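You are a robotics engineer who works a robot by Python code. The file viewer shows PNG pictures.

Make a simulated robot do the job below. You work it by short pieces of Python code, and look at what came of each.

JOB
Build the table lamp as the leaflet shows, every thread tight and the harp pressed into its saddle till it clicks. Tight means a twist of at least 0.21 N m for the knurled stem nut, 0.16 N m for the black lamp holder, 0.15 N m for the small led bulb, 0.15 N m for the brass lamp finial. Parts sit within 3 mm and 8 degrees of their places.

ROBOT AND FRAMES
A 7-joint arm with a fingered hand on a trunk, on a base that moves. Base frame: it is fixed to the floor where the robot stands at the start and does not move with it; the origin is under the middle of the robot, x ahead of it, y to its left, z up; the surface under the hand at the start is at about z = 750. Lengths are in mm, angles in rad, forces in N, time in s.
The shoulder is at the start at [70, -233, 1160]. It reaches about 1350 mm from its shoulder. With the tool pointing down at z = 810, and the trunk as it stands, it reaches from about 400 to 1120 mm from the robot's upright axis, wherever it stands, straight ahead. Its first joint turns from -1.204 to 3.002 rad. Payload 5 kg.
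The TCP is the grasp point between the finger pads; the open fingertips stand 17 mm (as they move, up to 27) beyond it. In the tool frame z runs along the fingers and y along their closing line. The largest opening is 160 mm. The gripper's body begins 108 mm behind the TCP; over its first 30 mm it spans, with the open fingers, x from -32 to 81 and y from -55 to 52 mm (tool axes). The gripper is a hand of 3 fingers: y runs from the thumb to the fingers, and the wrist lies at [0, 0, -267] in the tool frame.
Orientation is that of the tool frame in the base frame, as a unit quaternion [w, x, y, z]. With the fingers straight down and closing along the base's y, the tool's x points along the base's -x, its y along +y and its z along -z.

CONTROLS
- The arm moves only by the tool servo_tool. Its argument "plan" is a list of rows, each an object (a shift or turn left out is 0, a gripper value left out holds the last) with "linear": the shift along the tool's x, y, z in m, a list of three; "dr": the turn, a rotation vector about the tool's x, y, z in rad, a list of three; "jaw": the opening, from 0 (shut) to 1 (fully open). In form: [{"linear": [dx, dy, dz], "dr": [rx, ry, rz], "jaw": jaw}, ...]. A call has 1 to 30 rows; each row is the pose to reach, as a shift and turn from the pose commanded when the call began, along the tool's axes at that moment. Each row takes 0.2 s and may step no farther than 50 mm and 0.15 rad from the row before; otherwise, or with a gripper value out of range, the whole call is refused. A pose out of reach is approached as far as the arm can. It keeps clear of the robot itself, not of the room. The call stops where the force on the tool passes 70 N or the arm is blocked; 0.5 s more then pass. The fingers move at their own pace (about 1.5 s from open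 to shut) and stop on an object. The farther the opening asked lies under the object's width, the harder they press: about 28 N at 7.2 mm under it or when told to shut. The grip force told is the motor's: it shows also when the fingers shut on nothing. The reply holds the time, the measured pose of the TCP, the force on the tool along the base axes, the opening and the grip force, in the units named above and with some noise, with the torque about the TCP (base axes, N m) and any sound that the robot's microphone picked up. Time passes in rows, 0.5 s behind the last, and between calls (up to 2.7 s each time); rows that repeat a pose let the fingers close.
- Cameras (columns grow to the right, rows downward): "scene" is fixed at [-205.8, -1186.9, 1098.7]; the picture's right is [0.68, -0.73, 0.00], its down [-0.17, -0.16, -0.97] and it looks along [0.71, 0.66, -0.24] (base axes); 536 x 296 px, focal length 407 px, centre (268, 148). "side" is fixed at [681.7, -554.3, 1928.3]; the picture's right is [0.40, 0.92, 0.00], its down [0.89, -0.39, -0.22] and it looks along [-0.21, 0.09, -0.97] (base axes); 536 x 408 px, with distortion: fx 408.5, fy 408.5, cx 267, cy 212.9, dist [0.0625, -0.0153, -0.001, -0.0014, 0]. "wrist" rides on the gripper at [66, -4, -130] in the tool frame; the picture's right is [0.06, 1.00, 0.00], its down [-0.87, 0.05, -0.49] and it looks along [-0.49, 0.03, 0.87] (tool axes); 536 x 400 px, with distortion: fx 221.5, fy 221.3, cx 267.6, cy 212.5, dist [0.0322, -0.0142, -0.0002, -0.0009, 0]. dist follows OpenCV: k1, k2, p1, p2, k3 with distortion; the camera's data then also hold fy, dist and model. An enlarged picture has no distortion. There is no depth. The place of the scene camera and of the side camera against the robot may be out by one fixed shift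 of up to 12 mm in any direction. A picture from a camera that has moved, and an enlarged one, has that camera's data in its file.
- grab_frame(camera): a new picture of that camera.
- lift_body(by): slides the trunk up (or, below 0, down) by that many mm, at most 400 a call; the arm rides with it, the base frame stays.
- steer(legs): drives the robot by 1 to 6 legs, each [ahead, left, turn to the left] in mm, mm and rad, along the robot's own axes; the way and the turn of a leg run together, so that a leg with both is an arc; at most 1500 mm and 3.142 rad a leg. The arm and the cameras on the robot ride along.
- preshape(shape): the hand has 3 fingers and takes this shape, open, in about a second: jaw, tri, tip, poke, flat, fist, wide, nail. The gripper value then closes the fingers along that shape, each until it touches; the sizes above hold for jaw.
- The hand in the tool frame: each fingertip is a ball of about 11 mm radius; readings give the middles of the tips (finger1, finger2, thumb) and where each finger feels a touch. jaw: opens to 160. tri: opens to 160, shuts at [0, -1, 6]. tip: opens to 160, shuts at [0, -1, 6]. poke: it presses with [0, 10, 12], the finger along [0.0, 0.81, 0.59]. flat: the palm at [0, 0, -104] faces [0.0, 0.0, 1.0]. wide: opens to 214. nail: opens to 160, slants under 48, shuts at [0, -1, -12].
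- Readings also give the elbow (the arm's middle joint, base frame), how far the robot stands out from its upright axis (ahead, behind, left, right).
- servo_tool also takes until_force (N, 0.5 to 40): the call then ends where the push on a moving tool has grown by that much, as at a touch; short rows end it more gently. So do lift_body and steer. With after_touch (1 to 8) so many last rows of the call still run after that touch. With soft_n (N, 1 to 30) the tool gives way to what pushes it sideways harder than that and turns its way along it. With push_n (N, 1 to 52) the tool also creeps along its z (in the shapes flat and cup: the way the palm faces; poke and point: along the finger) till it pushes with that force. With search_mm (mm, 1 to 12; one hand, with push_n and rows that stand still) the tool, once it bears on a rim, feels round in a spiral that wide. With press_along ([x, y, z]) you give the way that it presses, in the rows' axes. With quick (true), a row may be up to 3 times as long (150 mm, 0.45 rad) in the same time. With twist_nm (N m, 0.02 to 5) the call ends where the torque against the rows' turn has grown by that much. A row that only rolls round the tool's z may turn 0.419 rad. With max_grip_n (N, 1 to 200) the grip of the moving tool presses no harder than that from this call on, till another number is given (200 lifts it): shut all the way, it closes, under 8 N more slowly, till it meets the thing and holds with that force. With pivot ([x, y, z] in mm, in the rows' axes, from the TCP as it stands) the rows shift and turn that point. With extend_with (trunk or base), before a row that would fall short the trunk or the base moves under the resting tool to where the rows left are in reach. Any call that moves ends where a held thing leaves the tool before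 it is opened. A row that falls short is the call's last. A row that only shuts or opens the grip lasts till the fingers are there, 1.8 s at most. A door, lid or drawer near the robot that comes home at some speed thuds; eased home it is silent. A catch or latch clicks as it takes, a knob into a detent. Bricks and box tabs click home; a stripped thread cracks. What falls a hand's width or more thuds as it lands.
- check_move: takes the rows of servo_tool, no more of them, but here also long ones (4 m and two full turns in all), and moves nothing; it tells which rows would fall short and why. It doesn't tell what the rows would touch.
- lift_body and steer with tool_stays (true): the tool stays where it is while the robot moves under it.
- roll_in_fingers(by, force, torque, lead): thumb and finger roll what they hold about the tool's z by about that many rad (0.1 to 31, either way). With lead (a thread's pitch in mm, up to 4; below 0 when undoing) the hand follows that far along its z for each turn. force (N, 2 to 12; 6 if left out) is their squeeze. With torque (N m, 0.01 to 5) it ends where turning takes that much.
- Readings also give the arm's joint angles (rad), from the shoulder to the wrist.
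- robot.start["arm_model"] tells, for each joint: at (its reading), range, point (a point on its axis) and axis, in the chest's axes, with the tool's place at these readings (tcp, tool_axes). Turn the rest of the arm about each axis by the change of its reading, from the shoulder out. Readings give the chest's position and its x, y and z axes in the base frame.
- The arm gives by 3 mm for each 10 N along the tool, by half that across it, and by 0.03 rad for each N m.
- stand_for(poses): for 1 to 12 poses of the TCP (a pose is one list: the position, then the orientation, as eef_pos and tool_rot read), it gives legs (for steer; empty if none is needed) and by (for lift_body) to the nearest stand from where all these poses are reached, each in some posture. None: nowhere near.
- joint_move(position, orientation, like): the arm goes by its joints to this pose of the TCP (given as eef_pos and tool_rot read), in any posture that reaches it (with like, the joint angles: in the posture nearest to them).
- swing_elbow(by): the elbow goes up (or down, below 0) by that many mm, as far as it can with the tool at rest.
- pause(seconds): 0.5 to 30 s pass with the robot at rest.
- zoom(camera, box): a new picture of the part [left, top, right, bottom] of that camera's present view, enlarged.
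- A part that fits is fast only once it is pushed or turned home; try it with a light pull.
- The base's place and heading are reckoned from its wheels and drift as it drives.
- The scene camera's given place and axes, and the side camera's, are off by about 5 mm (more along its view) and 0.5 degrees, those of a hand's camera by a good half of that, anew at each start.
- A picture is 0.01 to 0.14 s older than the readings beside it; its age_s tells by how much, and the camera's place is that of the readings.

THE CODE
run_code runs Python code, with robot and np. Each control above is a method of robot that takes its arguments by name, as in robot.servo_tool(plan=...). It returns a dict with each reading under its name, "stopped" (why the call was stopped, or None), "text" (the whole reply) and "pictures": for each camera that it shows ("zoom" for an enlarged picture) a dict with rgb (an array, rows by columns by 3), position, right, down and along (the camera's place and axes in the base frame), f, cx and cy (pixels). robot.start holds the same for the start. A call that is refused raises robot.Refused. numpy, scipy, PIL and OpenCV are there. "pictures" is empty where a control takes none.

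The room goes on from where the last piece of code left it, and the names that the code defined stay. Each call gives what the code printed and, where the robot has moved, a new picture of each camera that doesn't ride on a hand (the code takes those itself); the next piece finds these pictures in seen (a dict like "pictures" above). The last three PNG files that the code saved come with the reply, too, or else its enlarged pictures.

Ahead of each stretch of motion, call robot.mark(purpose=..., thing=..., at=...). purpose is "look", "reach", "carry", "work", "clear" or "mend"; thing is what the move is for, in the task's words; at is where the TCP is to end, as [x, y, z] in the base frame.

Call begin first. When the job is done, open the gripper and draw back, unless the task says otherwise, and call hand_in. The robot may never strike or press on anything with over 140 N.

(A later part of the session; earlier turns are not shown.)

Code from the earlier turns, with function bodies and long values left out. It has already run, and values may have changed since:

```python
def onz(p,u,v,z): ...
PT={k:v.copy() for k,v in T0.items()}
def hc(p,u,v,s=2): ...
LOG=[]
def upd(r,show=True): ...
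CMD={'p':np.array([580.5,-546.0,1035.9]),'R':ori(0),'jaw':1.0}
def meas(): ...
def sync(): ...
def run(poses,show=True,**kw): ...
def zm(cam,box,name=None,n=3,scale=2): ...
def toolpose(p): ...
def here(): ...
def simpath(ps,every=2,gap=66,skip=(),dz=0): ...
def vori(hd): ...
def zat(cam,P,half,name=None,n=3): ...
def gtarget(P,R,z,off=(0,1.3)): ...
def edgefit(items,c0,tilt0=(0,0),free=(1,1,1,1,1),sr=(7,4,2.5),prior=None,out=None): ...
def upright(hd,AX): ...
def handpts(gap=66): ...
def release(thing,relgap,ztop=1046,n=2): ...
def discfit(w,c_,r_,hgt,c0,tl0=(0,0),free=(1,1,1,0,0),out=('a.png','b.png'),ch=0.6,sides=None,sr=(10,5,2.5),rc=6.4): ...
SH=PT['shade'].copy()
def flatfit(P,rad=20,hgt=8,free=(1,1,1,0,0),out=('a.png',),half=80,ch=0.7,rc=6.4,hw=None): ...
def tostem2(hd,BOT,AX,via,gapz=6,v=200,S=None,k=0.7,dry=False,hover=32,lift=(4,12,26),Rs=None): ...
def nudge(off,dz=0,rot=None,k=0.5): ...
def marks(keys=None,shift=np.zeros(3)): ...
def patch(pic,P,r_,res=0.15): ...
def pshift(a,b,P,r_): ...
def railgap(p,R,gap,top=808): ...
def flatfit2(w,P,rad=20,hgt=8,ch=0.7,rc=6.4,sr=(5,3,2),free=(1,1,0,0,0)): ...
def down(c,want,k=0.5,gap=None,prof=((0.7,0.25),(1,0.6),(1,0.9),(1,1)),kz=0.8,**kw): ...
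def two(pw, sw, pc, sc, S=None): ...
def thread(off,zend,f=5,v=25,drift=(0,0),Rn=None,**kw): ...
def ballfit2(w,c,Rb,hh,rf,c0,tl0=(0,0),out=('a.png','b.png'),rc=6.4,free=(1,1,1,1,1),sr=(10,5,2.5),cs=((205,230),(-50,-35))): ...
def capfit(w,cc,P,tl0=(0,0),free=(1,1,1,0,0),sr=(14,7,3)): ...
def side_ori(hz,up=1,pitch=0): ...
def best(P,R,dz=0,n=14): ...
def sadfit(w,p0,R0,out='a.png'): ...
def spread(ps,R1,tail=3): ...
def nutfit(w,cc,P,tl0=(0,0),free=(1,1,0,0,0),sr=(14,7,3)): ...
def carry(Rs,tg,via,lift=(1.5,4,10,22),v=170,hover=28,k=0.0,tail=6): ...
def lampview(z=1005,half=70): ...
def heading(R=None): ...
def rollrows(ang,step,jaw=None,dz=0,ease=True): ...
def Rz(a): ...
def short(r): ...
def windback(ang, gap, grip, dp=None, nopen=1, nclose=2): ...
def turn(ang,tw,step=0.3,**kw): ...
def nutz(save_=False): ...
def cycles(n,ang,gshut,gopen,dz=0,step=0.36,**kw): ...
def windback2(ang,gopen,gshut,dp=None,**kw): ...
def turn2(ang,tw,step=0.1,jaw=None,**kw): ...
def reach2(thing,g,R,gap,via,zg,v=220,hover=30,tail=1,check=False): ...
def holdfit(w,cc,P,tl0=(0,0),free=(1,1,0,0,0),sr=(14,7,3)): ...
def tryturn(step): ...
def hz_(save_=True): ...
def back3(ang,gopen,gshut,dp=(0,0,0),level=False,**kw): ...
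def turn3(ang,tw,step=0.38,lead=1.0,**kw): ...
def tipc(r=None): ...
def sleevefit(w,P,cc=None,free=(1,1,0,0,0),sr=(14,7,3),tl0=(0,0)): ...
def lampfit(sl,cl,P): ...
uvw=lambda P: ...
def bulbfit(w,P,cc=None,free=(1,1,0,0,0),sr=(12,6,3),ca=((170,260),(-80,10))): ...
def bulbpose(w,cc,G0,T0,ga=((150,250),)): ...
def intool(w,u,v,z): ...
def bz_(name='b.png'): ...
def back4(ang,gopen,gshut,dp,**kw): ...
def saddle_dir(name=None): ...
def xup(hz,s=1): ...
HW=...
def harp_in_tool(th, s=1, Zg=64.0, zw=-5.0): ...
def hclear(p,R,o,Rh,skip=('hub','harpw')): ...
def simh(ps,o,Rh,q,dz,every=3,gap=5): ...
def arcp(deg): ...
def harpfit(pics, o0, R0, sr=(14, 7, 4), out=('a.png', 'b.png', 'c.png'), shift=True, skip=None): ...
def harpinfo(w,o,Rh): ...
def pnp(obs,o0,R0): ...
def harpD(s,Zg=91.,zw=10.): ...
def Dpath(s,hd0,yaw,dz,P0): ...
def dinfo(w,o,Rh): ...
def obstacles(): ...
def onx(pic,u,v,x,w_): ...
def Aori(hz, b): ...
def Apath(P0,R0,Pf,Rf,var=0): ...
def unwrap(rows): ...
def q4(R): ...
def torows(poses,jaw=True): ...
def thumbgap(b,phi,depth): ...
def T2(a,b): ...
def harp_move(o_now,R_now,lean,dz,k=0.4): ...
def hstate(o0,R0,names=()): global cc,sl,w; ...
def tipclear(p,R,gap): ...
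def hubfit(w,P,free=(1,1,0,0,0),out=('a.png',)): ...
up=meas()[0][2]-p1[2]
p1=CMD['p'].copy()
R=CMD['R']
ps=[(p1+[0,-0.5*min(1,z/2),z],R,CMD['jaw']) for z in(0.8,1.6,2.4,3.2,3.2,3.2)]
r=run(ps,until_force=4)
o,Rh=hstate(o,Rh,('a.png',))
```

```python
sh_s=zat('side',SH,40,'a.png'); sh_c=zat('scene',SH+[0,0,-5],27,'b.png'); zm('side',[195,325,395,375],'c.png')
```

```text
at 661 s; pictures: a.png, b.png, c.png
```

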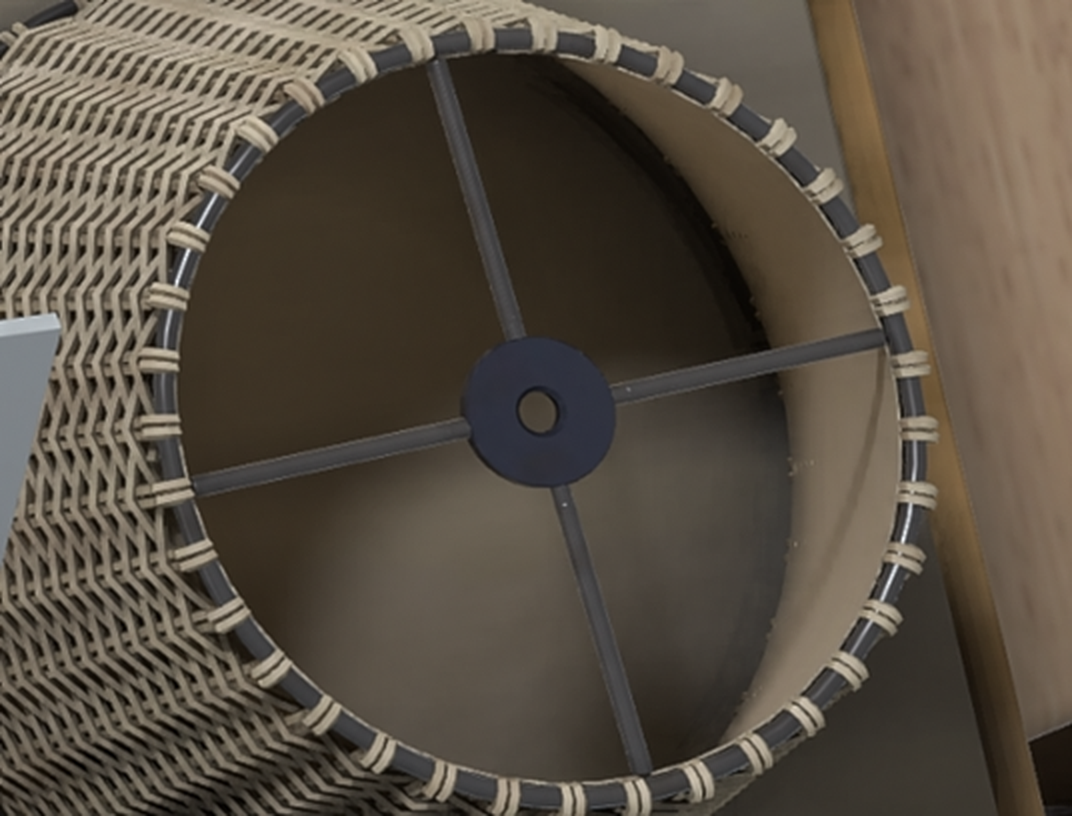

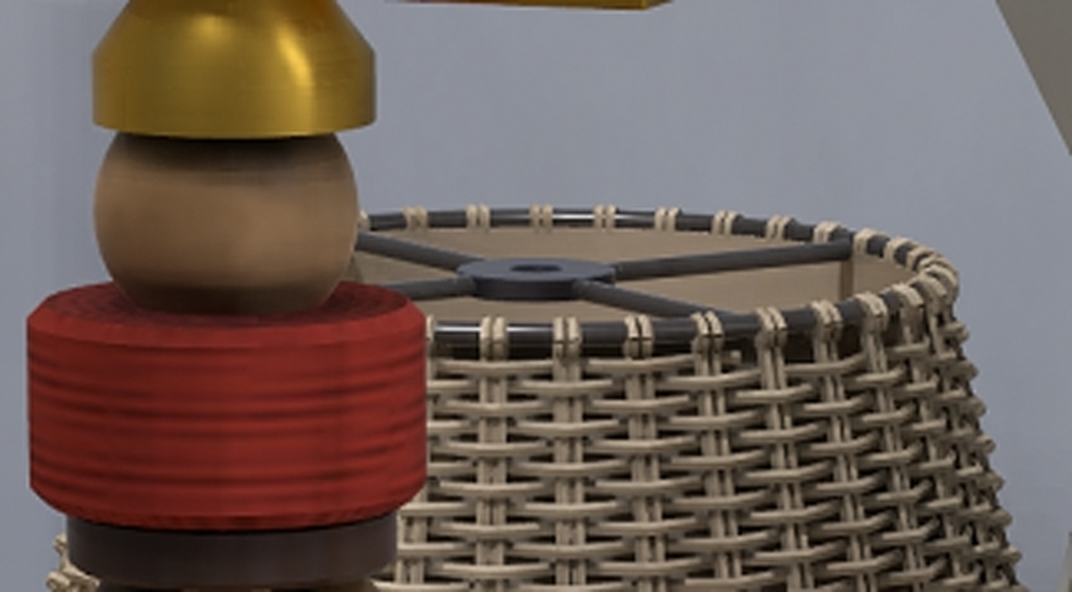

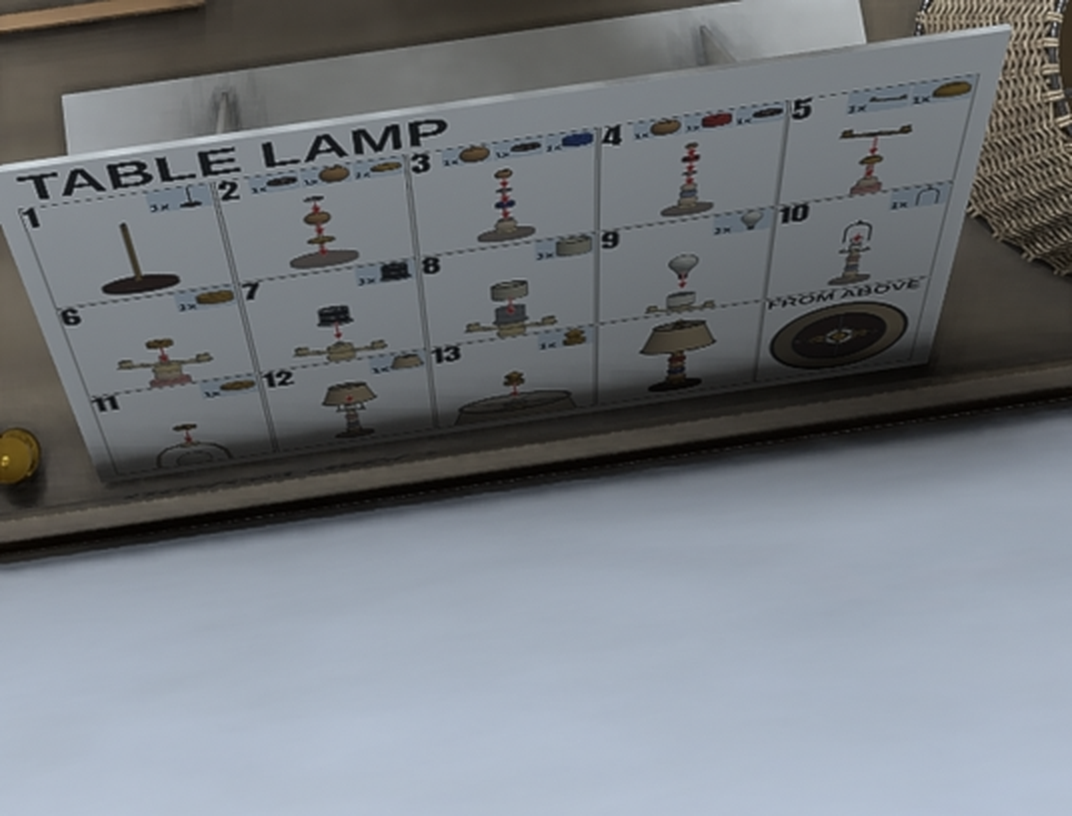

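```python
HWw=HW@Rh.T+o; _ob6=obstacles
def obstacles():
    O=_ob6(); O.pop('hub',None); O['harpw']=(HWw,3); return O
sync(); p0=CMD['p'].copy(); R0=CMD['R']
robot.mark(purpose='clear',thing='harp',at=[float(p0[0]),float(p0[1]),1186.])
r=run([(p0,R0,30/160),(p0+[0,0,2],R0,38/160)]+[(p0+[0,0,z],R0,j_/160) for z,j_ in((12,50),(28,66),(43,84),(49,100))])
r=upd(robot.preshape(shape='nail')); CMD['jaw']=1.0
wst=zm('wrist',[190,100,350,220]); cst=zat('scene',[439,-479,1140],24)
WS=PT['washer']; Rg=vori(-70); g=gtarget(WS,Rg,783.,off=(0.5,0.8))
r=reach2('brass washer',g,Rg,42,[[432,-600,1185],[424,-800,1000]],764.5,v=240,hover=60,check=True)
```

```text
clock: 663.4 | eef_pos: [435.8, -482.5, 1186.6] | tool_rot: [0.001, 0.53, 0.848, -0.002] | force: [-0.7, -0.4, 0.2] | wrist_torque: [-0.02, 0.0, -0.02] | finger_gap: 97.2 | gripper_force: 0.1 | fingertips: [[15.1, 59.0, 6.7], [-15.1, 58.8, 7.1], [0.1, -60.8, 5.3]] | elbow: [89.0, -634.6, 1769.9] | joints allow a turn about the tool's z of: [1.047, -5.061]
clock: 664.3 | eef_pos: [435.7, -482.5, 1186.6] | tool_rot: [0.0, 0.532, 0.847, -0.001] | force: [0.6, -0.5, 0.4] | wrist_torque: [0.02, 0.0, -0.06] | finger_gap: 159.5 | gripper_force: 0.1 | fingertips: [[15.0, 89.2, 6.9], [-15.4, 89.3, 6.6], [-0.1, -91.5, 5.8]] | elbow: [89.0, -634.6, 1769.9]
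0 [ 435. -508. 1186.] e0 m0.28 j2 [ 0.3  2.3 -0.6  2.2 -1.   0.4  2. ] [  81. -651. 1753.] [(54, 'harpw'), (82, 'globe'), (130, 'stem')]
2 [ 432. -596. 1175.] e0 m0.30 j2 [ 0.4  2.3 -0.8  2.1 -1.   0.4  1.8] [  53. -672. 1735.] [(73, 'harpw'), (104, 'globe'), (147, 'stem')]
4 [ 429. -668. 1122.] e0 m0.35 j2 [ 0.4  2.2 -1.   2.  -0.9  0.4  1.7] [  56. -693. 1703.] [(102, 'harpw'), (130, 'globe'), (153, 'sock')]
6 [ 427. -736. 1059.] e0 m0.42 j2 [ 0.4  2.1 -1.1  1.8 -0.8  0.3  1.6] [  70. -710. 1667.] [(120, 'leaflet'), (162, 'harpw'), (172, 'sock')]
8 [ 424. -802.  994.] e0 m0.50 j2 [ 0.4  2.1 -1.3  1.7 -0.8  0.3  1.5] [  91. -725. 1626.] [(130, 'leaflet'), (211, 'strut0.2'), (212, 'harpw')]
10 [ 422. -860.  922.] e0 m0.61 j2 [ 0.4  2.  -1.4  1.5 -0.7  0.4  1.4] [ 119. -737. 1573.] [(159, 'table'), (170, 'leaflet'), (171, 'stand')]
12 [ 421. -915.  848.] e0 m0.73 j2 [ 0.4  1.8 -1.5  1.3 -0.6  0.4  1.4] [ 150. -742. 1510.] [(85, 'table'), (154, 'stand'), (161, 'wrail')]
14 [ 421. -922.  783.] e0 m0.83 j2 [ 0.4  1.7 -1.6  1.3 -0.5  0.4  1.4] [ 173. -741. 1460.] [(20, 'table'), (139, 'stand'), (144, 'wrail')]
16 [ 421. -922.  783.] e0 m0.83 j2 [ 0.4  1.7 -1.5  1.3 -0.5  0.4  1.4] [ 173. -741. 1460.] [(20, 'table'), (139, 'stand'), (144, 'wrail')]
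17 max turn 0.00738657396163273 every row is in reach
at 664 s; pictures: scene, side, 2239_zoom.png, 2240_zoom.png, 2241_zoom.png
```

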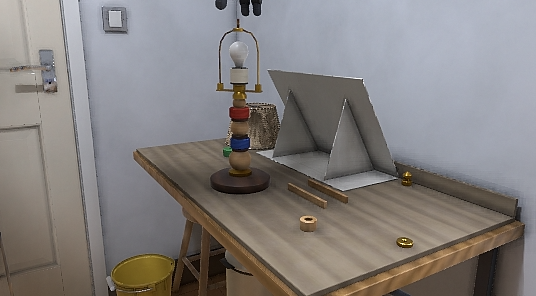

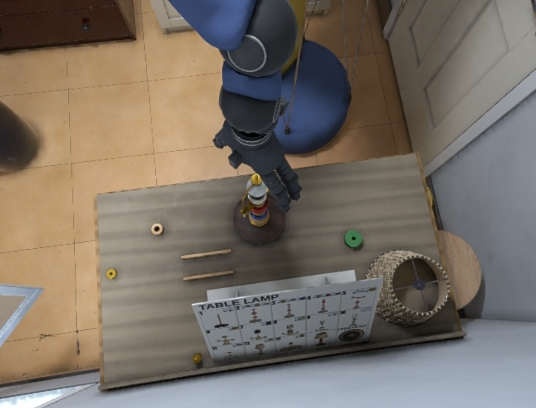

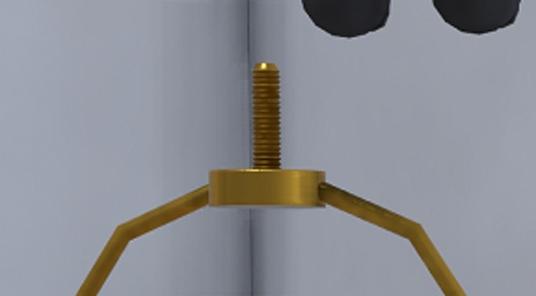

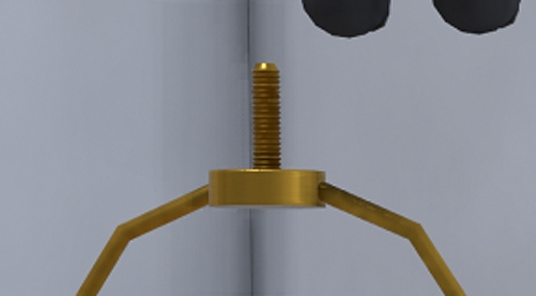

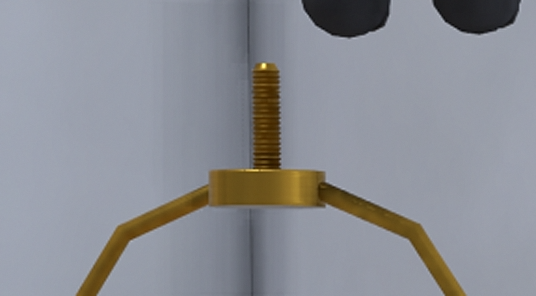

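```python
r=reach2('brass washer',g,Rg,42,[[432,-600,1185],[424,-800,1000]],764.5,v=240,hover=60)
w=zat('wrist',WS,70,'w.png')
print(r['text'])
```

```text
clock: 668.1 | eef_pos: [423.3, -922.7, 780.5] | tool_rot: [0.003, 0.572, 0.82, 0.008] | force: [0.0, -0.7, 0.0] | mean force: [0.64, 0.23, -0.49] | wrist_torque: [0.01, 0.0, 0.0] | finger_gap: 40.9 | gripper_force: 0.0 | fingertips: [[14.0, 31.4, -11.2], [-15.6, 31.5, -11.4], [0.1, -33.5, -13.9]] | elbow: [176.7, -734.3, 1472.4] | joints allow a turn about the tool's z of: [1.571, -5.061]
off [ 3.2 -1.7 -1.5]
clock: 668.1
eef_pos: [423.3, -922.7, 780.5]
tool_rot: [0.003, 0.572, 0.82, 0.008]
force: [0.0, -0.7, 0.0]
mean force: [0.64, 0.23, -0.49]
wrist_torque: [0.01, 0.0, 0.0]
finger_gap: 40.9
gripper_force: 0.0
shape: nail
fingertips: [[14.0, 31.4, -11.2], [-15.6, 31.5, -11.4], [0.1, -33.5, -13.9]]
joint angles: [0.314, 1.752, -1.48, 1.279, -0.431, 0.436, 1.471]
elbow: [176.7, -734.3, 1472.4]
joints allow a turn about the tool's z of: [1.571, -5.061]
trunk travel left (down, up): [-799.0, 141.0]
robot x, y, heading: [-199.1, -32.0, 0.434]
stands out: [290.0, 280.0, 280.0, 1123.0]
chest position: [-194.7, -46.1, 1408.1]
chest axes: [[0.9091, 0.4166, -0.001], [-0.4166, 0.9091, 0.0077], [0.0041, -0.0066, 1.0]]
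at 668 s; pictures: scene, side, w.png
```

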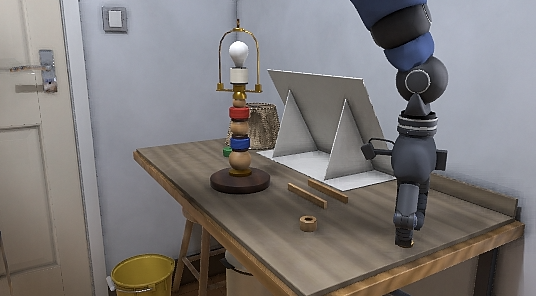

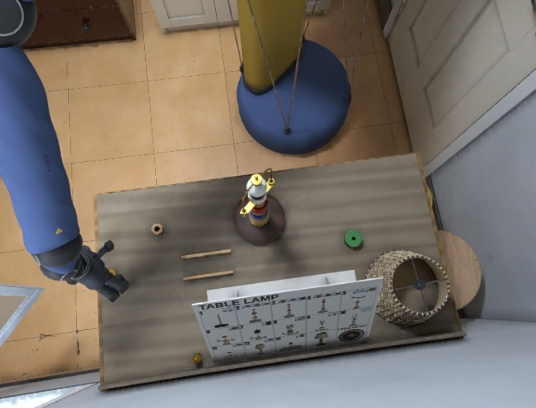

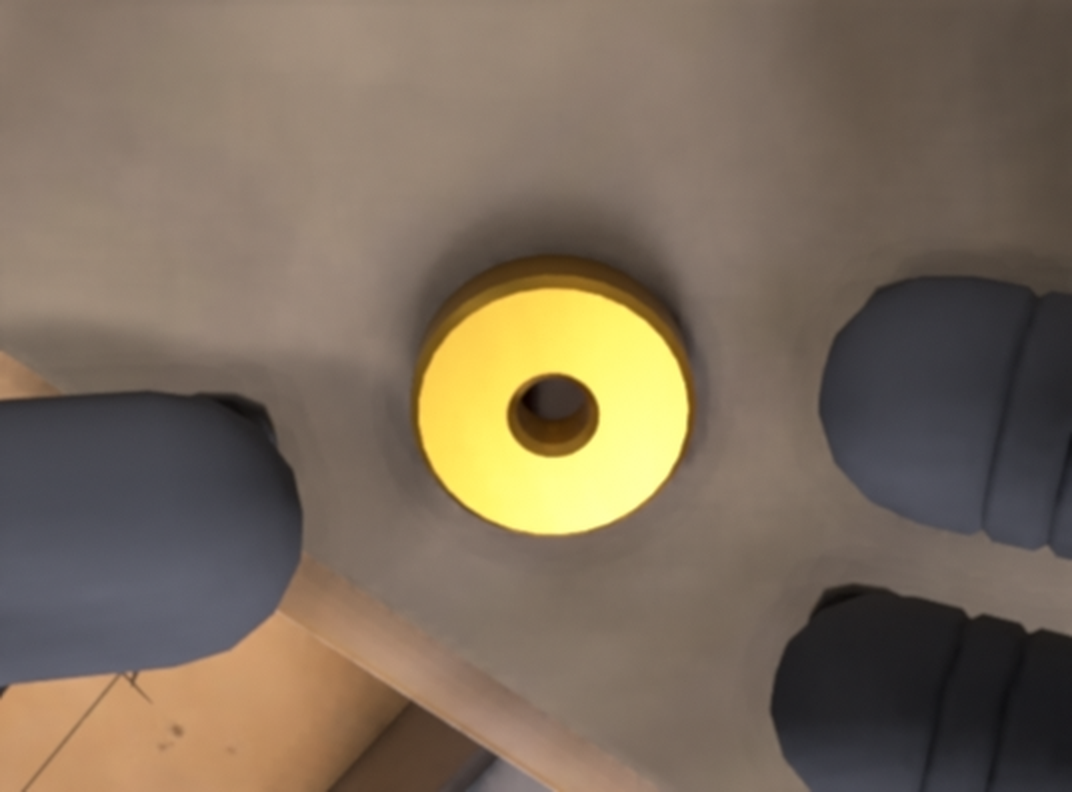

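```python
c=onz(*hc(w,553,414),WS[2]); print(c)
c=flatfit2(w,c,rad=14.2,hgt=7.5,ch=0.9,rc=4.5)
print(here(),CMD)
for L in LOG[-400:]:
    if L.get('shape')=='nail' and L['eef_pos'][2]<770: print(L['clock'],L['eef_pos'],L['force'],L['finger_gap'],L['gripper_force'],L['fingertips'])
```

```text
[ 423.70726056 -922.09115266  769.9311621 ]
part [ 423.8 -922.3  769.9] in tool [ 1.7 -0.3 12.3] 0.44
(array([ 424.02166883, -923.36335925,  781.53841806]), array([[-0.34518098,  0.93847042,  0.01110657],
       [ 0.93852958,  0.34511011,  0.00782593],
       [ 0.00351141,  0.0131252 , -0.9999077 ]])) {'p': array([ 420.77846408, -921.61423966,  783.        ]), 'R': array([[-0.34202014,  0.93960102,  0.01312016],
       [ 0.93969262,  0.3419868 ,  0.00477535],
       [ 0.        ,  0.01396218, -0.99990252]]), 'jaw': 0.2625}
36.4 [668.8, -833.1, 766.8] [0.5, -0.3, 0.1] 54.1 0.0 [[14.9, 37.5, -6.3], [-15.0, 37.7, -7.4], [0.4, -39.1, -8.6]]
37.7 [669.4, -832.9, 764.7] [-1.3, 1.1, 6.9] 51.4 5.2 [[15.0, 34.8, -9.2], [-14.9, 34.4, -9.5], [0.5, -36.4, -10.7]]
38.5 [669.4, -833.0, 764.7] [-1.3, 0.4, 7.3] 51.4 4.5 [[15.0, 34.8, -9.2], [-14.9, 34.4, -9.5], [0.5, -36.4, -10.7]]
82.5 [674.9, -814.8, 767.4] [0.7, 0.5, 2.0] 53.0 5.2 [[15.5, 34.9, -7.0], [-14.6, 35.9, -7.0], [0.3, -35.7, -10.2]]
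84.6 [673.5, -814.7, 768.8] [0.7, 0.9, 0.4] 50.4 13.1 [[15.2, 34.5, -9.8], [-15.7, 33.3, -9.5], [-0.7, -35.2, -12.0]]
129.1 [486.2, -26.5, 761.8] [-0.8, -0.2, -0.1] 42.5 0.2 [[14.6, 33.7, -11.8], [-15.0, 31.6, -12.2], [0.4, -34.0, -14.5]]
131.3 [481.3, -26.6, 764.4] [-0.5, -0.1, 2.7] 29.1 9.1 [[15.2, 24.9, -11.6], [-15.2, 24.9, -12.4], [0.2, -26.6, -13.0]]
152.0 [302.8, -864.1, 764.8] [-0.5, 0.7, 0.7] 44.6 14.1 [[14.5, 32.9, -10.1], [-15.7, 34.7, -9.6], [0.5, -27.8, -13.7]]
170.4 [620.9, -84.5, 764.1] [0.9, 0.1, 0.2] 43.0 0.0 [[14.9, 31.9, -12.1], [-14.6, 32.7, -13.0], [0.3, -34.1, -12.3]]
171.5 [624.7, -85.3, 766.0] [-0.3, -0.3, 0.0] 28.8 11.9 [[14.7, 22.6, -12.7], [-14.8, 24.2, -11.5], [-0.2, -29.4, -13.6]]
188.3 [384.3, -630.3, 767.2] [-1.2, -0.2, 0.6] 49.4 0.1 [[14.4, 35.6, -11.1], [-15.8, 35.5, -10.9], [0.0, -37.5, -12.0]]
189.7 [384.4, -630.3, 767.3] [-0.1, 0.4, 0.4] 35.5 10.2 [[13.8, 26.7, -11.9], [-15.4, 28.0, -12.4], [0.0, -28.4, -12.5]]
209.6 [682.8, -952.0, 764.0] [-0.8, 0.4, 0.1] 43.3 0.1 [[14.8, 32.2, -12.8], [-15.0, 33.3, -12.3], [0.5, -33.2, -13.2]]
210.7 [682.8, -950.5, 766.7] [-1.7, 1.2, 1.0] 28.4 7.1 [[15.4, 20.9, -11.0], [-15.0, 27.0, -12.6], [-0.3, -29.1, -12.7]]
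211.8 [679.4, -950.5, 767.1] [-2.4, 0.7, -0.2] 23.1 5.4 [[14.8, 20.8, -11.9], [-14.6, 20.0, -13.1], [-0.4, -25.5, -13.7]]
213.5 [684.6, -949.6, 764.6] [-0.2, 0.1, 0.6] 41.4 0.1 [[14.3, 32.5, -11.7], [-14.9, 31.8, -12.5], [-0.7, -33.0, -12.5]]
215.2 [682.7, -949.8, 765.2] [-1.2, -0.7, 0.8] 26.9 8.3 [[14.6, 20.3, -11.9], [-15.3, 25.8, -12.2], [-0.6, -29.0, -13.1]]
233.3 [439.0, -302.2, 767.7] [-0.1, -0.5, 0.5] 49.7 0.1 [[15.0, 35.1, -9.7], [-15.6, 34.5, -10.0], [0.5, -35.9, -11.2]]
234.5 [438.3, -302.4, 765.7] [-0.4, -0.2, -0.6] 39.2 9.6 [[15.2, 28.6, -11.9], [-14.5, 30.6, -12.3], [-0.2, -30.8, -13.0]]
250.7 [570.3, -23.3, 765.5] [-0.1, -0.5, -0.4] 38.7 0.2 [[15.2, 30.1, -10.8], [-15.3, 30.1, -12.3], [0.1, -30.6, -12.5]]
252.2 [569.9, -22.7, 765.8] [0.3, -0.4, 0.1] 20.4 6.2 [[15.9, 18.8, -11.8], [-14.2, 19.4, -12.4], [-0.1, -24.1, -13.1]]
268.6 [300.4, -632.0, 766.2] [-0.3, 0.2, 0.7] 37.4 0.0 [[15.0, 28.7, -12.1], [-15.7, 28.4, -11.5], [0.2, -30.2, -13.2]]
270.5 [300.1, -631.2, 765.7] [1.0, 0.2, 0.3] 20.1 9.8 [[15.0, 18.5, -12.8], [-15.3, 22.1, -11.3], [-0.1, -24.2, -13.4]]
287.2 [552.3, -180.0, 768.3] [-0.8, 0.2, -0.4] 27.2 0.0 [[15.0, 23.8, -12.1], [-14.8, 22.9, -11.8], [0.7, -24.3, -13.6]]
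289.6 [554.9, -181.1, 761.4] [0.5, -0.5, 1.1] 26.7 0.2 [[15.0, 23.8, -12.1], [-14.8, 22.9, -11.8], [0.7, -24.3, -13.6]]
291.7 [555.2, -180.7, 761.3] [0.2, -0.1, 1.8] 11.6 9.1 [[15.3, 18.3, -11.6], [-14.9, 14.0, -12.3], [-0.4, -17.7, -12.4]]
309.6 [518.0, -320.6, 767.2] [-0.3, 0.2, 0.9] 31.7 0.0 [[15.1, 26.8, -11.4], [-14.6, 26.8, -10.7], [0.4, -28.8, -13.0]]
311.3 [519.6, -321.2, 769.4] [0.5, -0.2, 1.1] 15.6 8.8 [[14.4, 16.3, -12.2], [-14.8, 18.0, -12.3], [-0.3, -22.8, -12.0]]
602.3 [521.5, -809.9, 760.7] [0.4, -0.4, 2.1] 20.5 0.1 [[14.8, 20.3, -12.2], [-15.3, 20.3, -11.5], [-0.1, -22.4, -12.9]]
603.4 [521.6, -809.5, 761.0] [-2.3, 0.7, 4.5] 0.1 3.1 [[15.3, 8.4, -11.3], [-14.4, 9.0, -11.7], [0.2, -12.8, -13.2]]
607.1 [520.4, -809.7, 766.0] [-0.2, 0.7, -0.4] 0.1 3.6 [[14.8, 7.6, -11.8], [-15.2, 8.5, -11.6], [0.4, -10.7, -14.1]]
at 668 s; pictures: a.png
```

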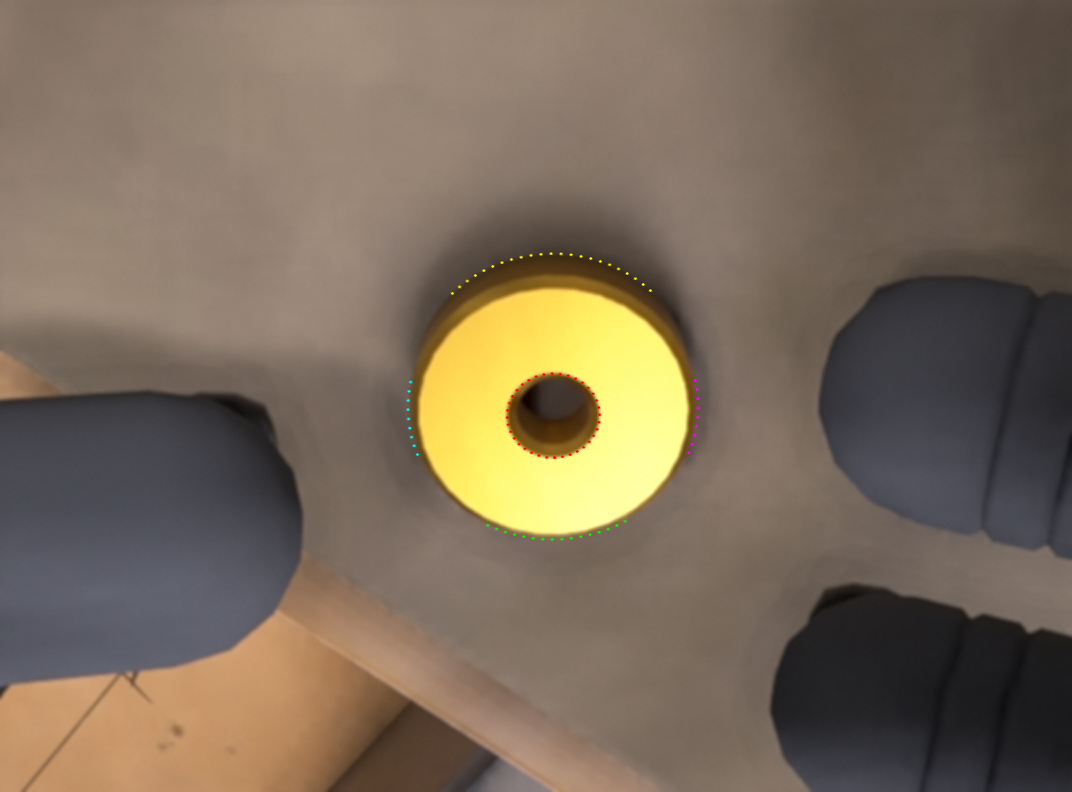

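```python
WS=c.copy()
r=down(WS,[0.7,1.5,-4.8],gap=36,max_grip_n=9)
w=zat('wrist',WS,70); c=flatfit2(w,WS,rad=13.75,hgt=7.2,ch=0.9,rc=4.5,sr=(10,5,2.5)); print(here()[0])
```

```text
e [ 3.2 -1.7 -1.5] d [  0.3  -0.9 -16.7] des [ 422.7 -923.4  765.1]
clock: 669.2 | eef_pos: [422.3, -922.3, 766.2] | tool_rot: [0.002, 0.572, 0.82, 0.007] | force: [-0.8, 0.5, -0.5] | wrist_torque: [0.02, 0.01, -0.01] | finger_gap: 35.6 | gripper_force: 0.0 | fingertips: [[14.7, 28.4, -11.8], [-15.0, 27.7, -12.2], [-0.2, -28.7, -13.1]] | elbow: [178.4, -734.4, 1460.6] | joints allow a turn about the tool's z of: [1.571, -5.061]
part [ 423.3 -923.4  769.9] in tool [-0.5  0.6 -2.7] 0.51
[ 422.50178934 -922.81002254  766.82213891]
at 669 s; pictures: scene, side, a.png
```

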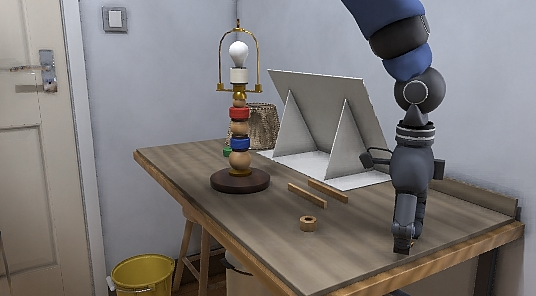

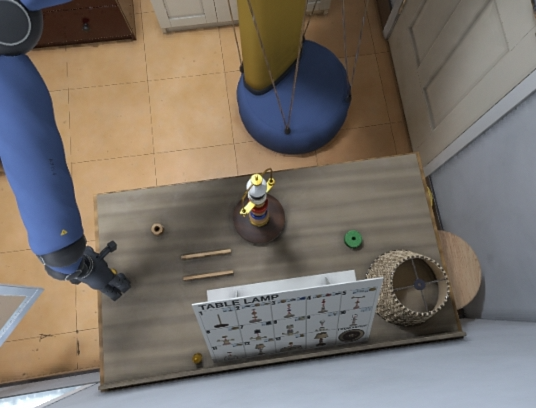

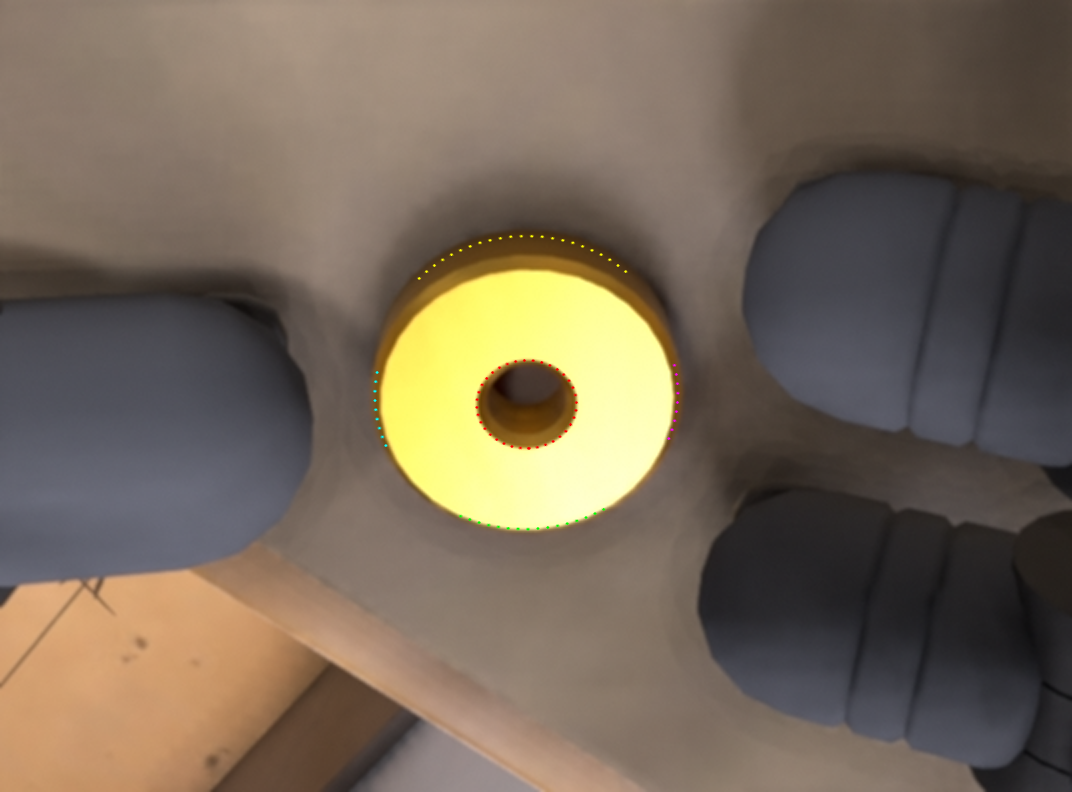

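```python
p0=CMD['p'].copy(); R0=CMD['R']; d=R0@np.array([-0.8,-0.4,0]); d[2]=-2.0
r=run([(p0+d,R0,34/160),(p0+d,R0,28/160),(p0+d,R0,0.0)],max_grip_n=9)
print(r['text'])
w=zat('wrist',WS,70); c=flatfit2(w,c,rad=13.75,hgt=7.5,ch=0.9,rc=4.5,sr=(14,6,2.5)); print(here()[0])
```

```text
clock: 671.3 | eef_pos: [422.0, -921.0, 765.0] | tool_rot: [0.002, 0.572, 0.82, 0.007] | force: [0.1, 0.2, 0.5] | mean force: [0.03, 0.14, 0.78] | wrist_torque: [-0.01, -0.01, -0.04] | finger_gap: 16.2 | gripper_force: 9.5 | fingertips: [[15.0, 18.0, -11.7], [-14.3, 18.2, -11.8], [-0.2, -21.9, -14.2]] | touch: [[9.1, 11.0, -1.4], [-8.6, 10.9, -2.4], [-0.7, -12.8, -4.4]] | elbow: [183.1, -733.7, 1459.0] | joints allow a turn about the tool's z of: [1.571, -5.061]
clock: 671.3
eef_pos: [422.0, -921.0, 765.0]
tool_rot: [0.002, 0.572, 0.82, 0.007]
force: [0.1, 0.2, 0.5]
mean force: [0.03, 0.14, 0.78]
wrist_torque: [-0.01, -0.01, -0.04]
finger_gap: 16.2
gripper_force: 9.5
shape: nail
fingertips: [[15.0, 18.0, -11.7], [-14.3, 18.2, -11.8], [-0.2, -21.9, -14.2]]
touch: [[9.1, 11.0, -1.4], [-8.6, 10.9, -2.4], [-0.7, -12.8, -4.4]]
joint angles: [0.311, 1.728, -1.491, 1.26, -0.414, 0.431, 1.477]
elbow: [183.1, -733.7, 1459.0]
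joints allow a turn about the tool's z of: [1.571, -5.061]
trunk travel left (down, up): [-799.0, 141.0]
robot x, y, heading: [-199.1, -32.0, 0.434]
stands out: [280.0, 280.0, 280.0, 1121.0]
chest position: [-194.7, -45.9, 1408.1]
chest axes: [[0.9091, 0.4166, -0.001], [-0.4165, 0.9091, 0.0076], [0.004, -0.0065, 1.0]]
part [ 422.5 -922.9  769.9] in tool [ 0.6  0.1 -5.7] 0.8
[ 422.39949382 -922.4980801   764.52596645]
at 671 s; pictures: scene, side, a.png
```

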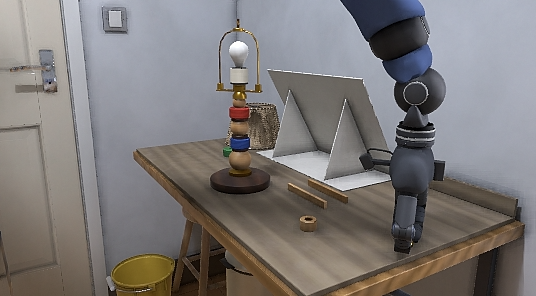

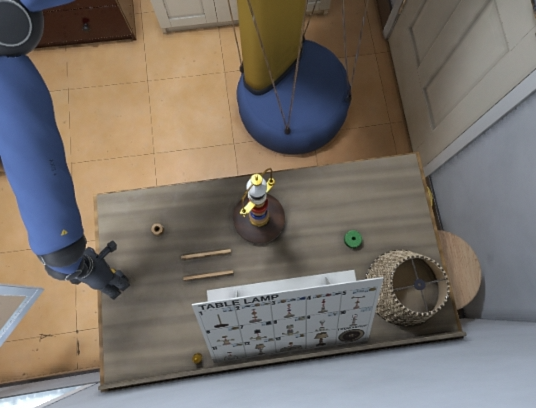

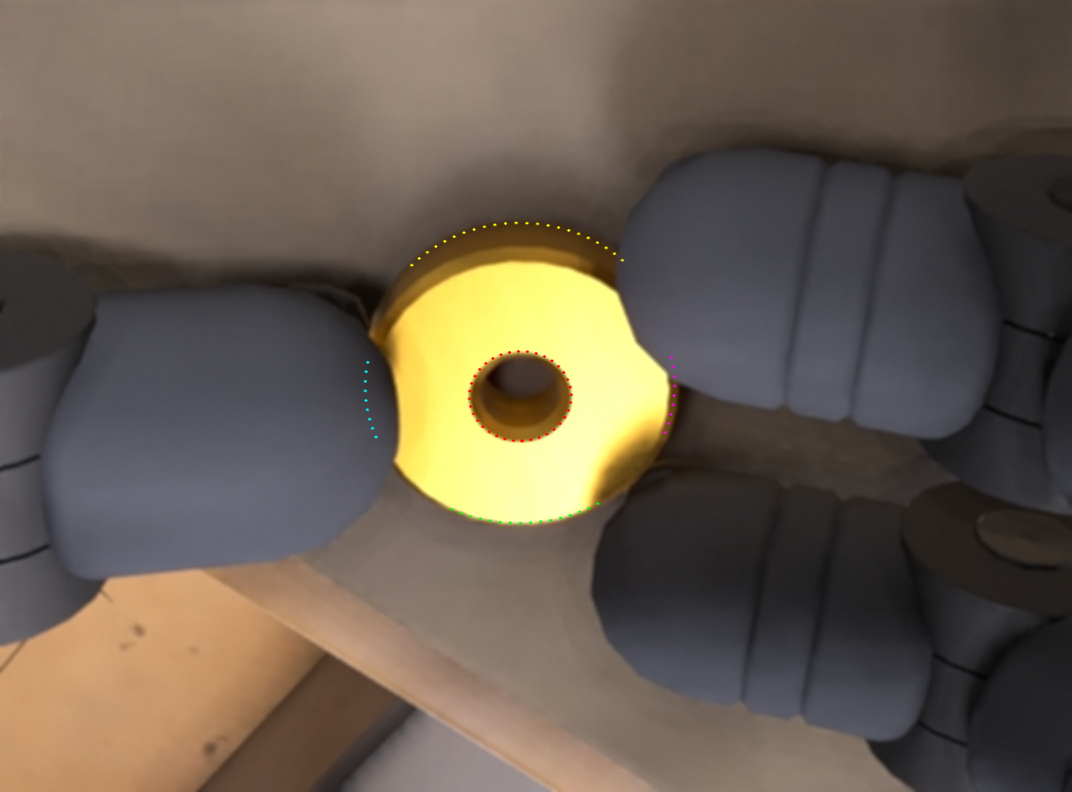

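```python
p,Rh=here(); AX=Rh.T@np.array([0,0,1.]); print(AX)
STUD=np.array([438.7,-479.3,1156.7]); Rs=upright(-64,AX)
WT=np.array([0.6,0.1,-5.3])
tg=STUD+[0,0,6+7.5]-Rs@WT; print(tg)
ps=carry(Rs,tg,[[424,-870,900],[430,-640,1170]],v=220,hover=24,tail=5)
simpath(ps,2,gap=16); print(robot.check_move(plan=torows(ps[:30],False))['text'])
```

```text
[ 0.00242421  0.01421464 -0.99989603]
[ 438.93524081 -479.83852765 1164.89767506]
25 max turn 0.006
0 [ 421. -923.  766.] e0 m0.85 j2 [ 0.3  1.7 -1.5  1.2 -0.4  0.4  1.5] [ 185. -739. 1450.] [(3, 'table'), (132, 'stand'), (155, 'wrail')]
2 [ 421. -923.  774.] e0 m0.84 j2 [ 0.3  1.7 -1.5  1.3 -0.4  0.4  1.5] [ 183. -739. 1458.] [(11, 'table'), (136, 'stand'), (157, 'wrail')]
4 [ 422. -913.  808.] e0 m0.78 j2 [ 0.3  1.8 -1.4  1.3 -0.5  0.4  1.5] [ 174. -739. 1488.] [(45, 'table'), (133, 'stand'), (155, 'wrail')]
6 [ 424. -875.  884.] e0 m0.65 j2 [ 0.3  1.9 -1.4  1.5 -0.5  0.4  1.5] [ 149. -734. 1557.] [(121, 'table'), (147, 'stand'), (162, 'wrail')]
8 [ 425. -825.  953.] e0 m0.54 j2 [ 0.3  2.  -1.3  1.6 -0.6  0.4  1.5] [ 123. -723. 1614.] [(154, 'leaflet'), (184, 'stand'), (190, 'table')]
10 [ 427. -770. 1018.] e0 m0.44 j2 [ 0.3  2.1 -1.2  1.8 -0.7  0.4  1.6] [  98. -708. 1661.] [(135, 'leaflet'), (185, 'harpw'), (201, 'sock')]
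12 [ 428. -714. 1083.] e0 m0.36 j2 [ 0.4  2.2 -1.1  1.9 -0.8  0.4  1.6] [  72. -694. 1698.] [(145, 'leaflet'), (149, 'harpw'), (169, 'sock')]
14 [ 430. -657. 1145.] e0 m0.30 j2 [ 0.4  2.3 -1.   2.  -0.9  0.4  1.7] [  49. -682. 1723.] [(108, 'harpw'), (135, 'globe'), (164, 'stem')]
16 [ 433. -584. 1177.] e0 m0.31 j2 [ 0.4  2.3 -0.8  2.1 -1.   0.4  1.8] [  49. -681. 1725.] [(69, 'harpw'), (99, 'globe'), (146, 'stem')]
18 [ 438. -499. 1187.] e0 m0.32 j4 [ 0.4  2.2 -0.6  2.2 -1.1  0.4  2. ] [  77. -680. 1717.] [(28, 'harpw'), (81, 'globe'), (138, 'stem')]
20 [ 439. -480. 1177.] e0 m0.30 j4 [ 0.3  2.2 -0.6  2.2 -1.1  0.3  2. ] [  91. -680. 1711.] [(19, 'harpw'), (70, 'globe'), (128, 'stem')]
22 [ 439. -480. 1167.] e0 m0.30 j4 [ 0.3  2.2 -0.6  2.2 -1.   0.3  2. ] [  96. -682. 1707.] [(9, 'harpw'), (60, 'globe'), (118, 'stem')]
24 [ 439. -480. 1165.] e0 m0.30 j4 [ 0.3  2.2 -0.6  2.2 -1.   0.3  2. ] [  97. -682. 1707.] [(8, 'harpw'), (58, 'globe'), (116, 'stem')]
every row is in reach
fingertips at the last pose, as now bent (base frame): [[448.0, -458.0, 1178.0], [461.0, -485.0, 1178.0], [419.0, -489.0, 1179.0]]
at 671 s; pictures: scene, side
```

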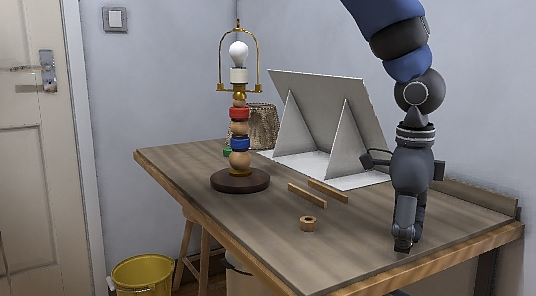

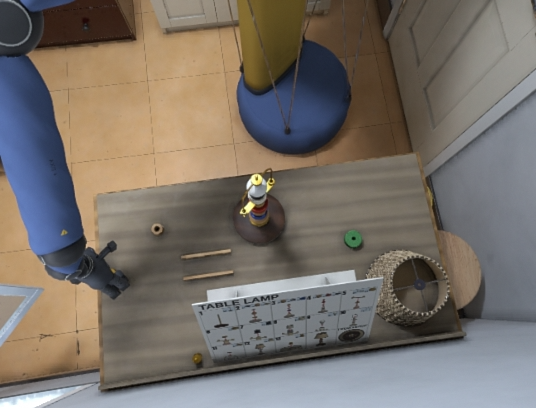

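```python
robot.mark(purpose='carry',thing='brass washer',at=[float(tg[0]),float(tg[1]),1137.5])
r=run(ps)
print(here()[0])
w=zat('wrist',STUD,60,'w.png'); c_=zat('scene',STUD,22,'c.png',n=5)
```

```text
clock: 676.4 | eef_pos: [441.6, -480.5, 1164.7] | tool_rot: [0.002, 0.533, 0.846, 0.008] | force: [-0.3, -0.4, 0.1] | wrist_torque: [-0.02, -0.05, 0.0] | finger_gap: 15.8 | gripper_force: 8.7 | fingertips: [[14.8, 17.7, -11.7], [-14.3, 18.2, -11.8], [0.0, -22.6, -12.7]] | touch: [[8.7, 10.0, -2.2], [-9.0, 11.2, -1.7], [-1.5, -13.7, -3.6]] | elbow: [99.2, -645.4, 1751.7] | joints allow a turn about the tool's z of: [1.047, -5.061]
[ 441.83196914 -480.4790094  1164.82773149]
at 676 s; pictures: scene, side, w.png, c.png
```

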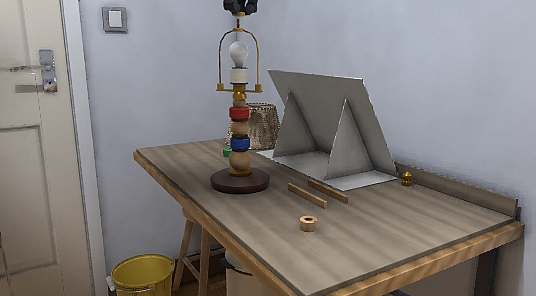

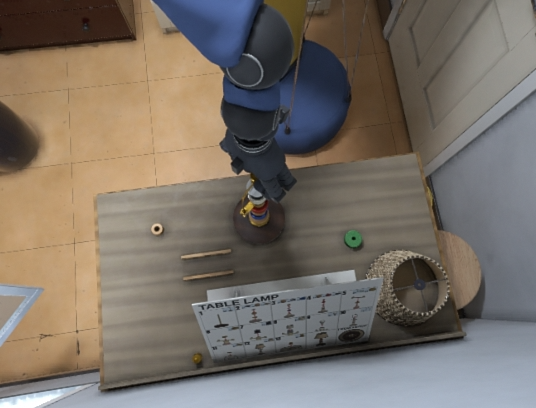

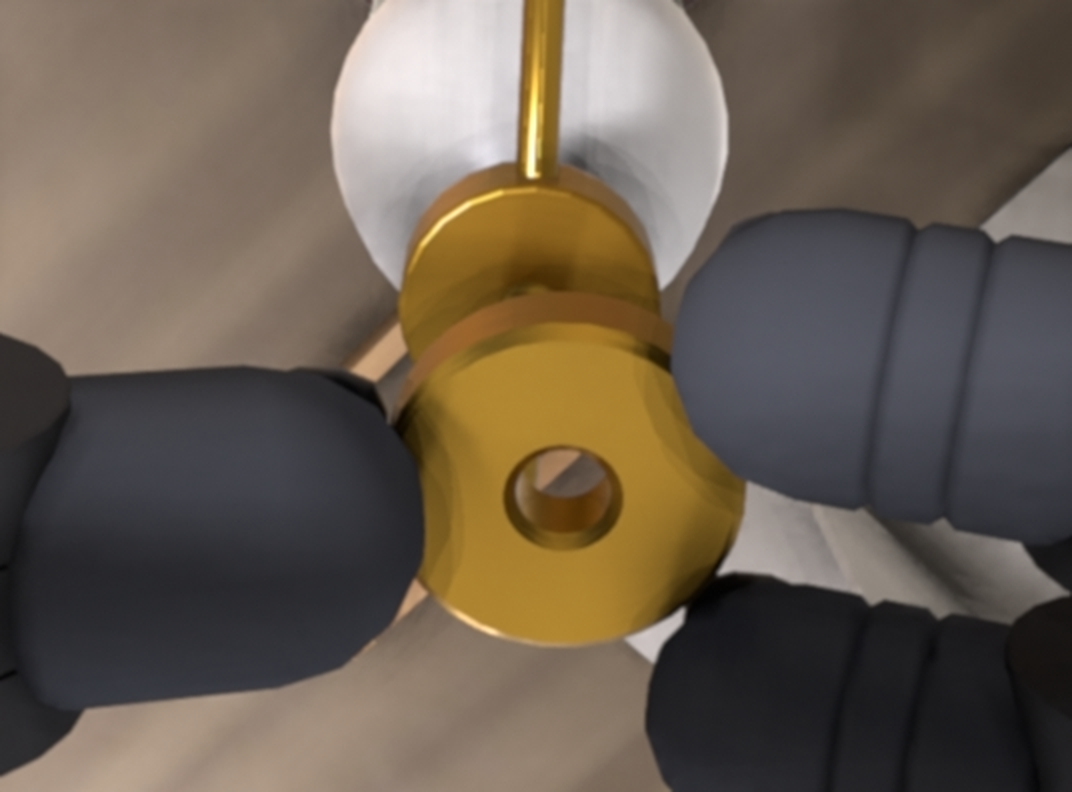

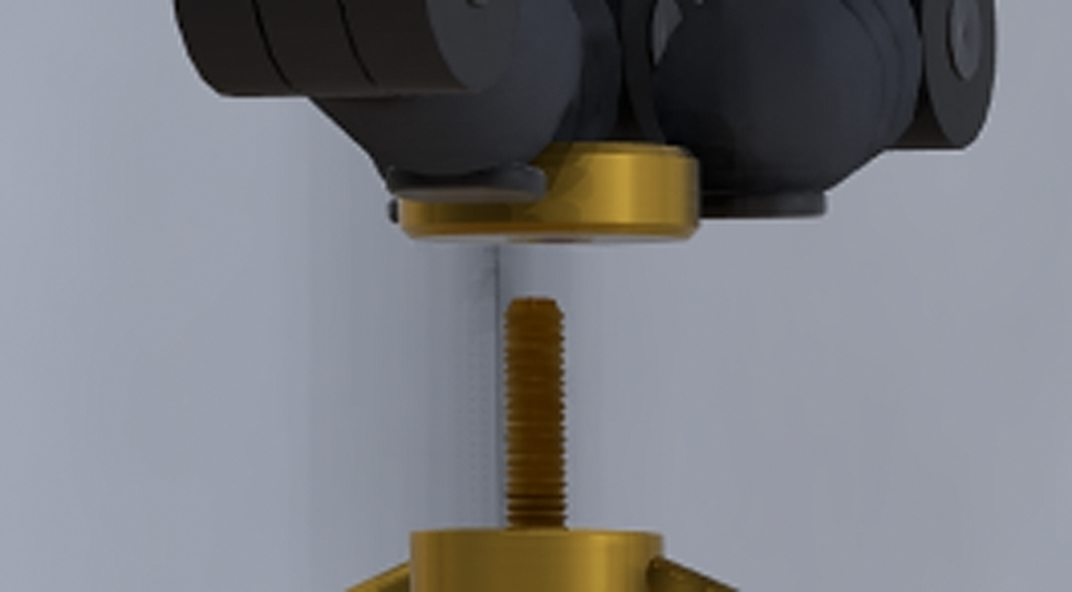

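```python
p,Rh=toolpose(w)
hb,_,m=edgefit([(w,11.9,-0.3,(-100,100)),(w,12.0,-7.2,(-50,-15)),(w,12.0,-7.2,(15,50))],np.r_[STUD[:2],1135.2],free=(1,1,0,0,0),sr=(10,5,2.5),out=('a.png',)); print('hub',hb.round(1),m)
wa=p+Rh@intool(w,563,497,-5.3); print('washer',wa.round(1),intool(w,563,497,-5.3).round(1),'diff',(wa-hb).round(1))
off=two(hc(w,563,497),hc(w,531,293),hc(c_,551,240),hc(c_,534,298),S=STUD)
```

```text
hub [ 439.2 -481.1 1135.2] 0.2892332401225528
washer [ 441.6 -480.2 1170.2] [ 0.4 -0.2 -5.3] diff [ 2.4  0.9 35. ]
per camera [-2.37  1.63] off [2.51 0.33]
at 676 s; pictures: a.png
```

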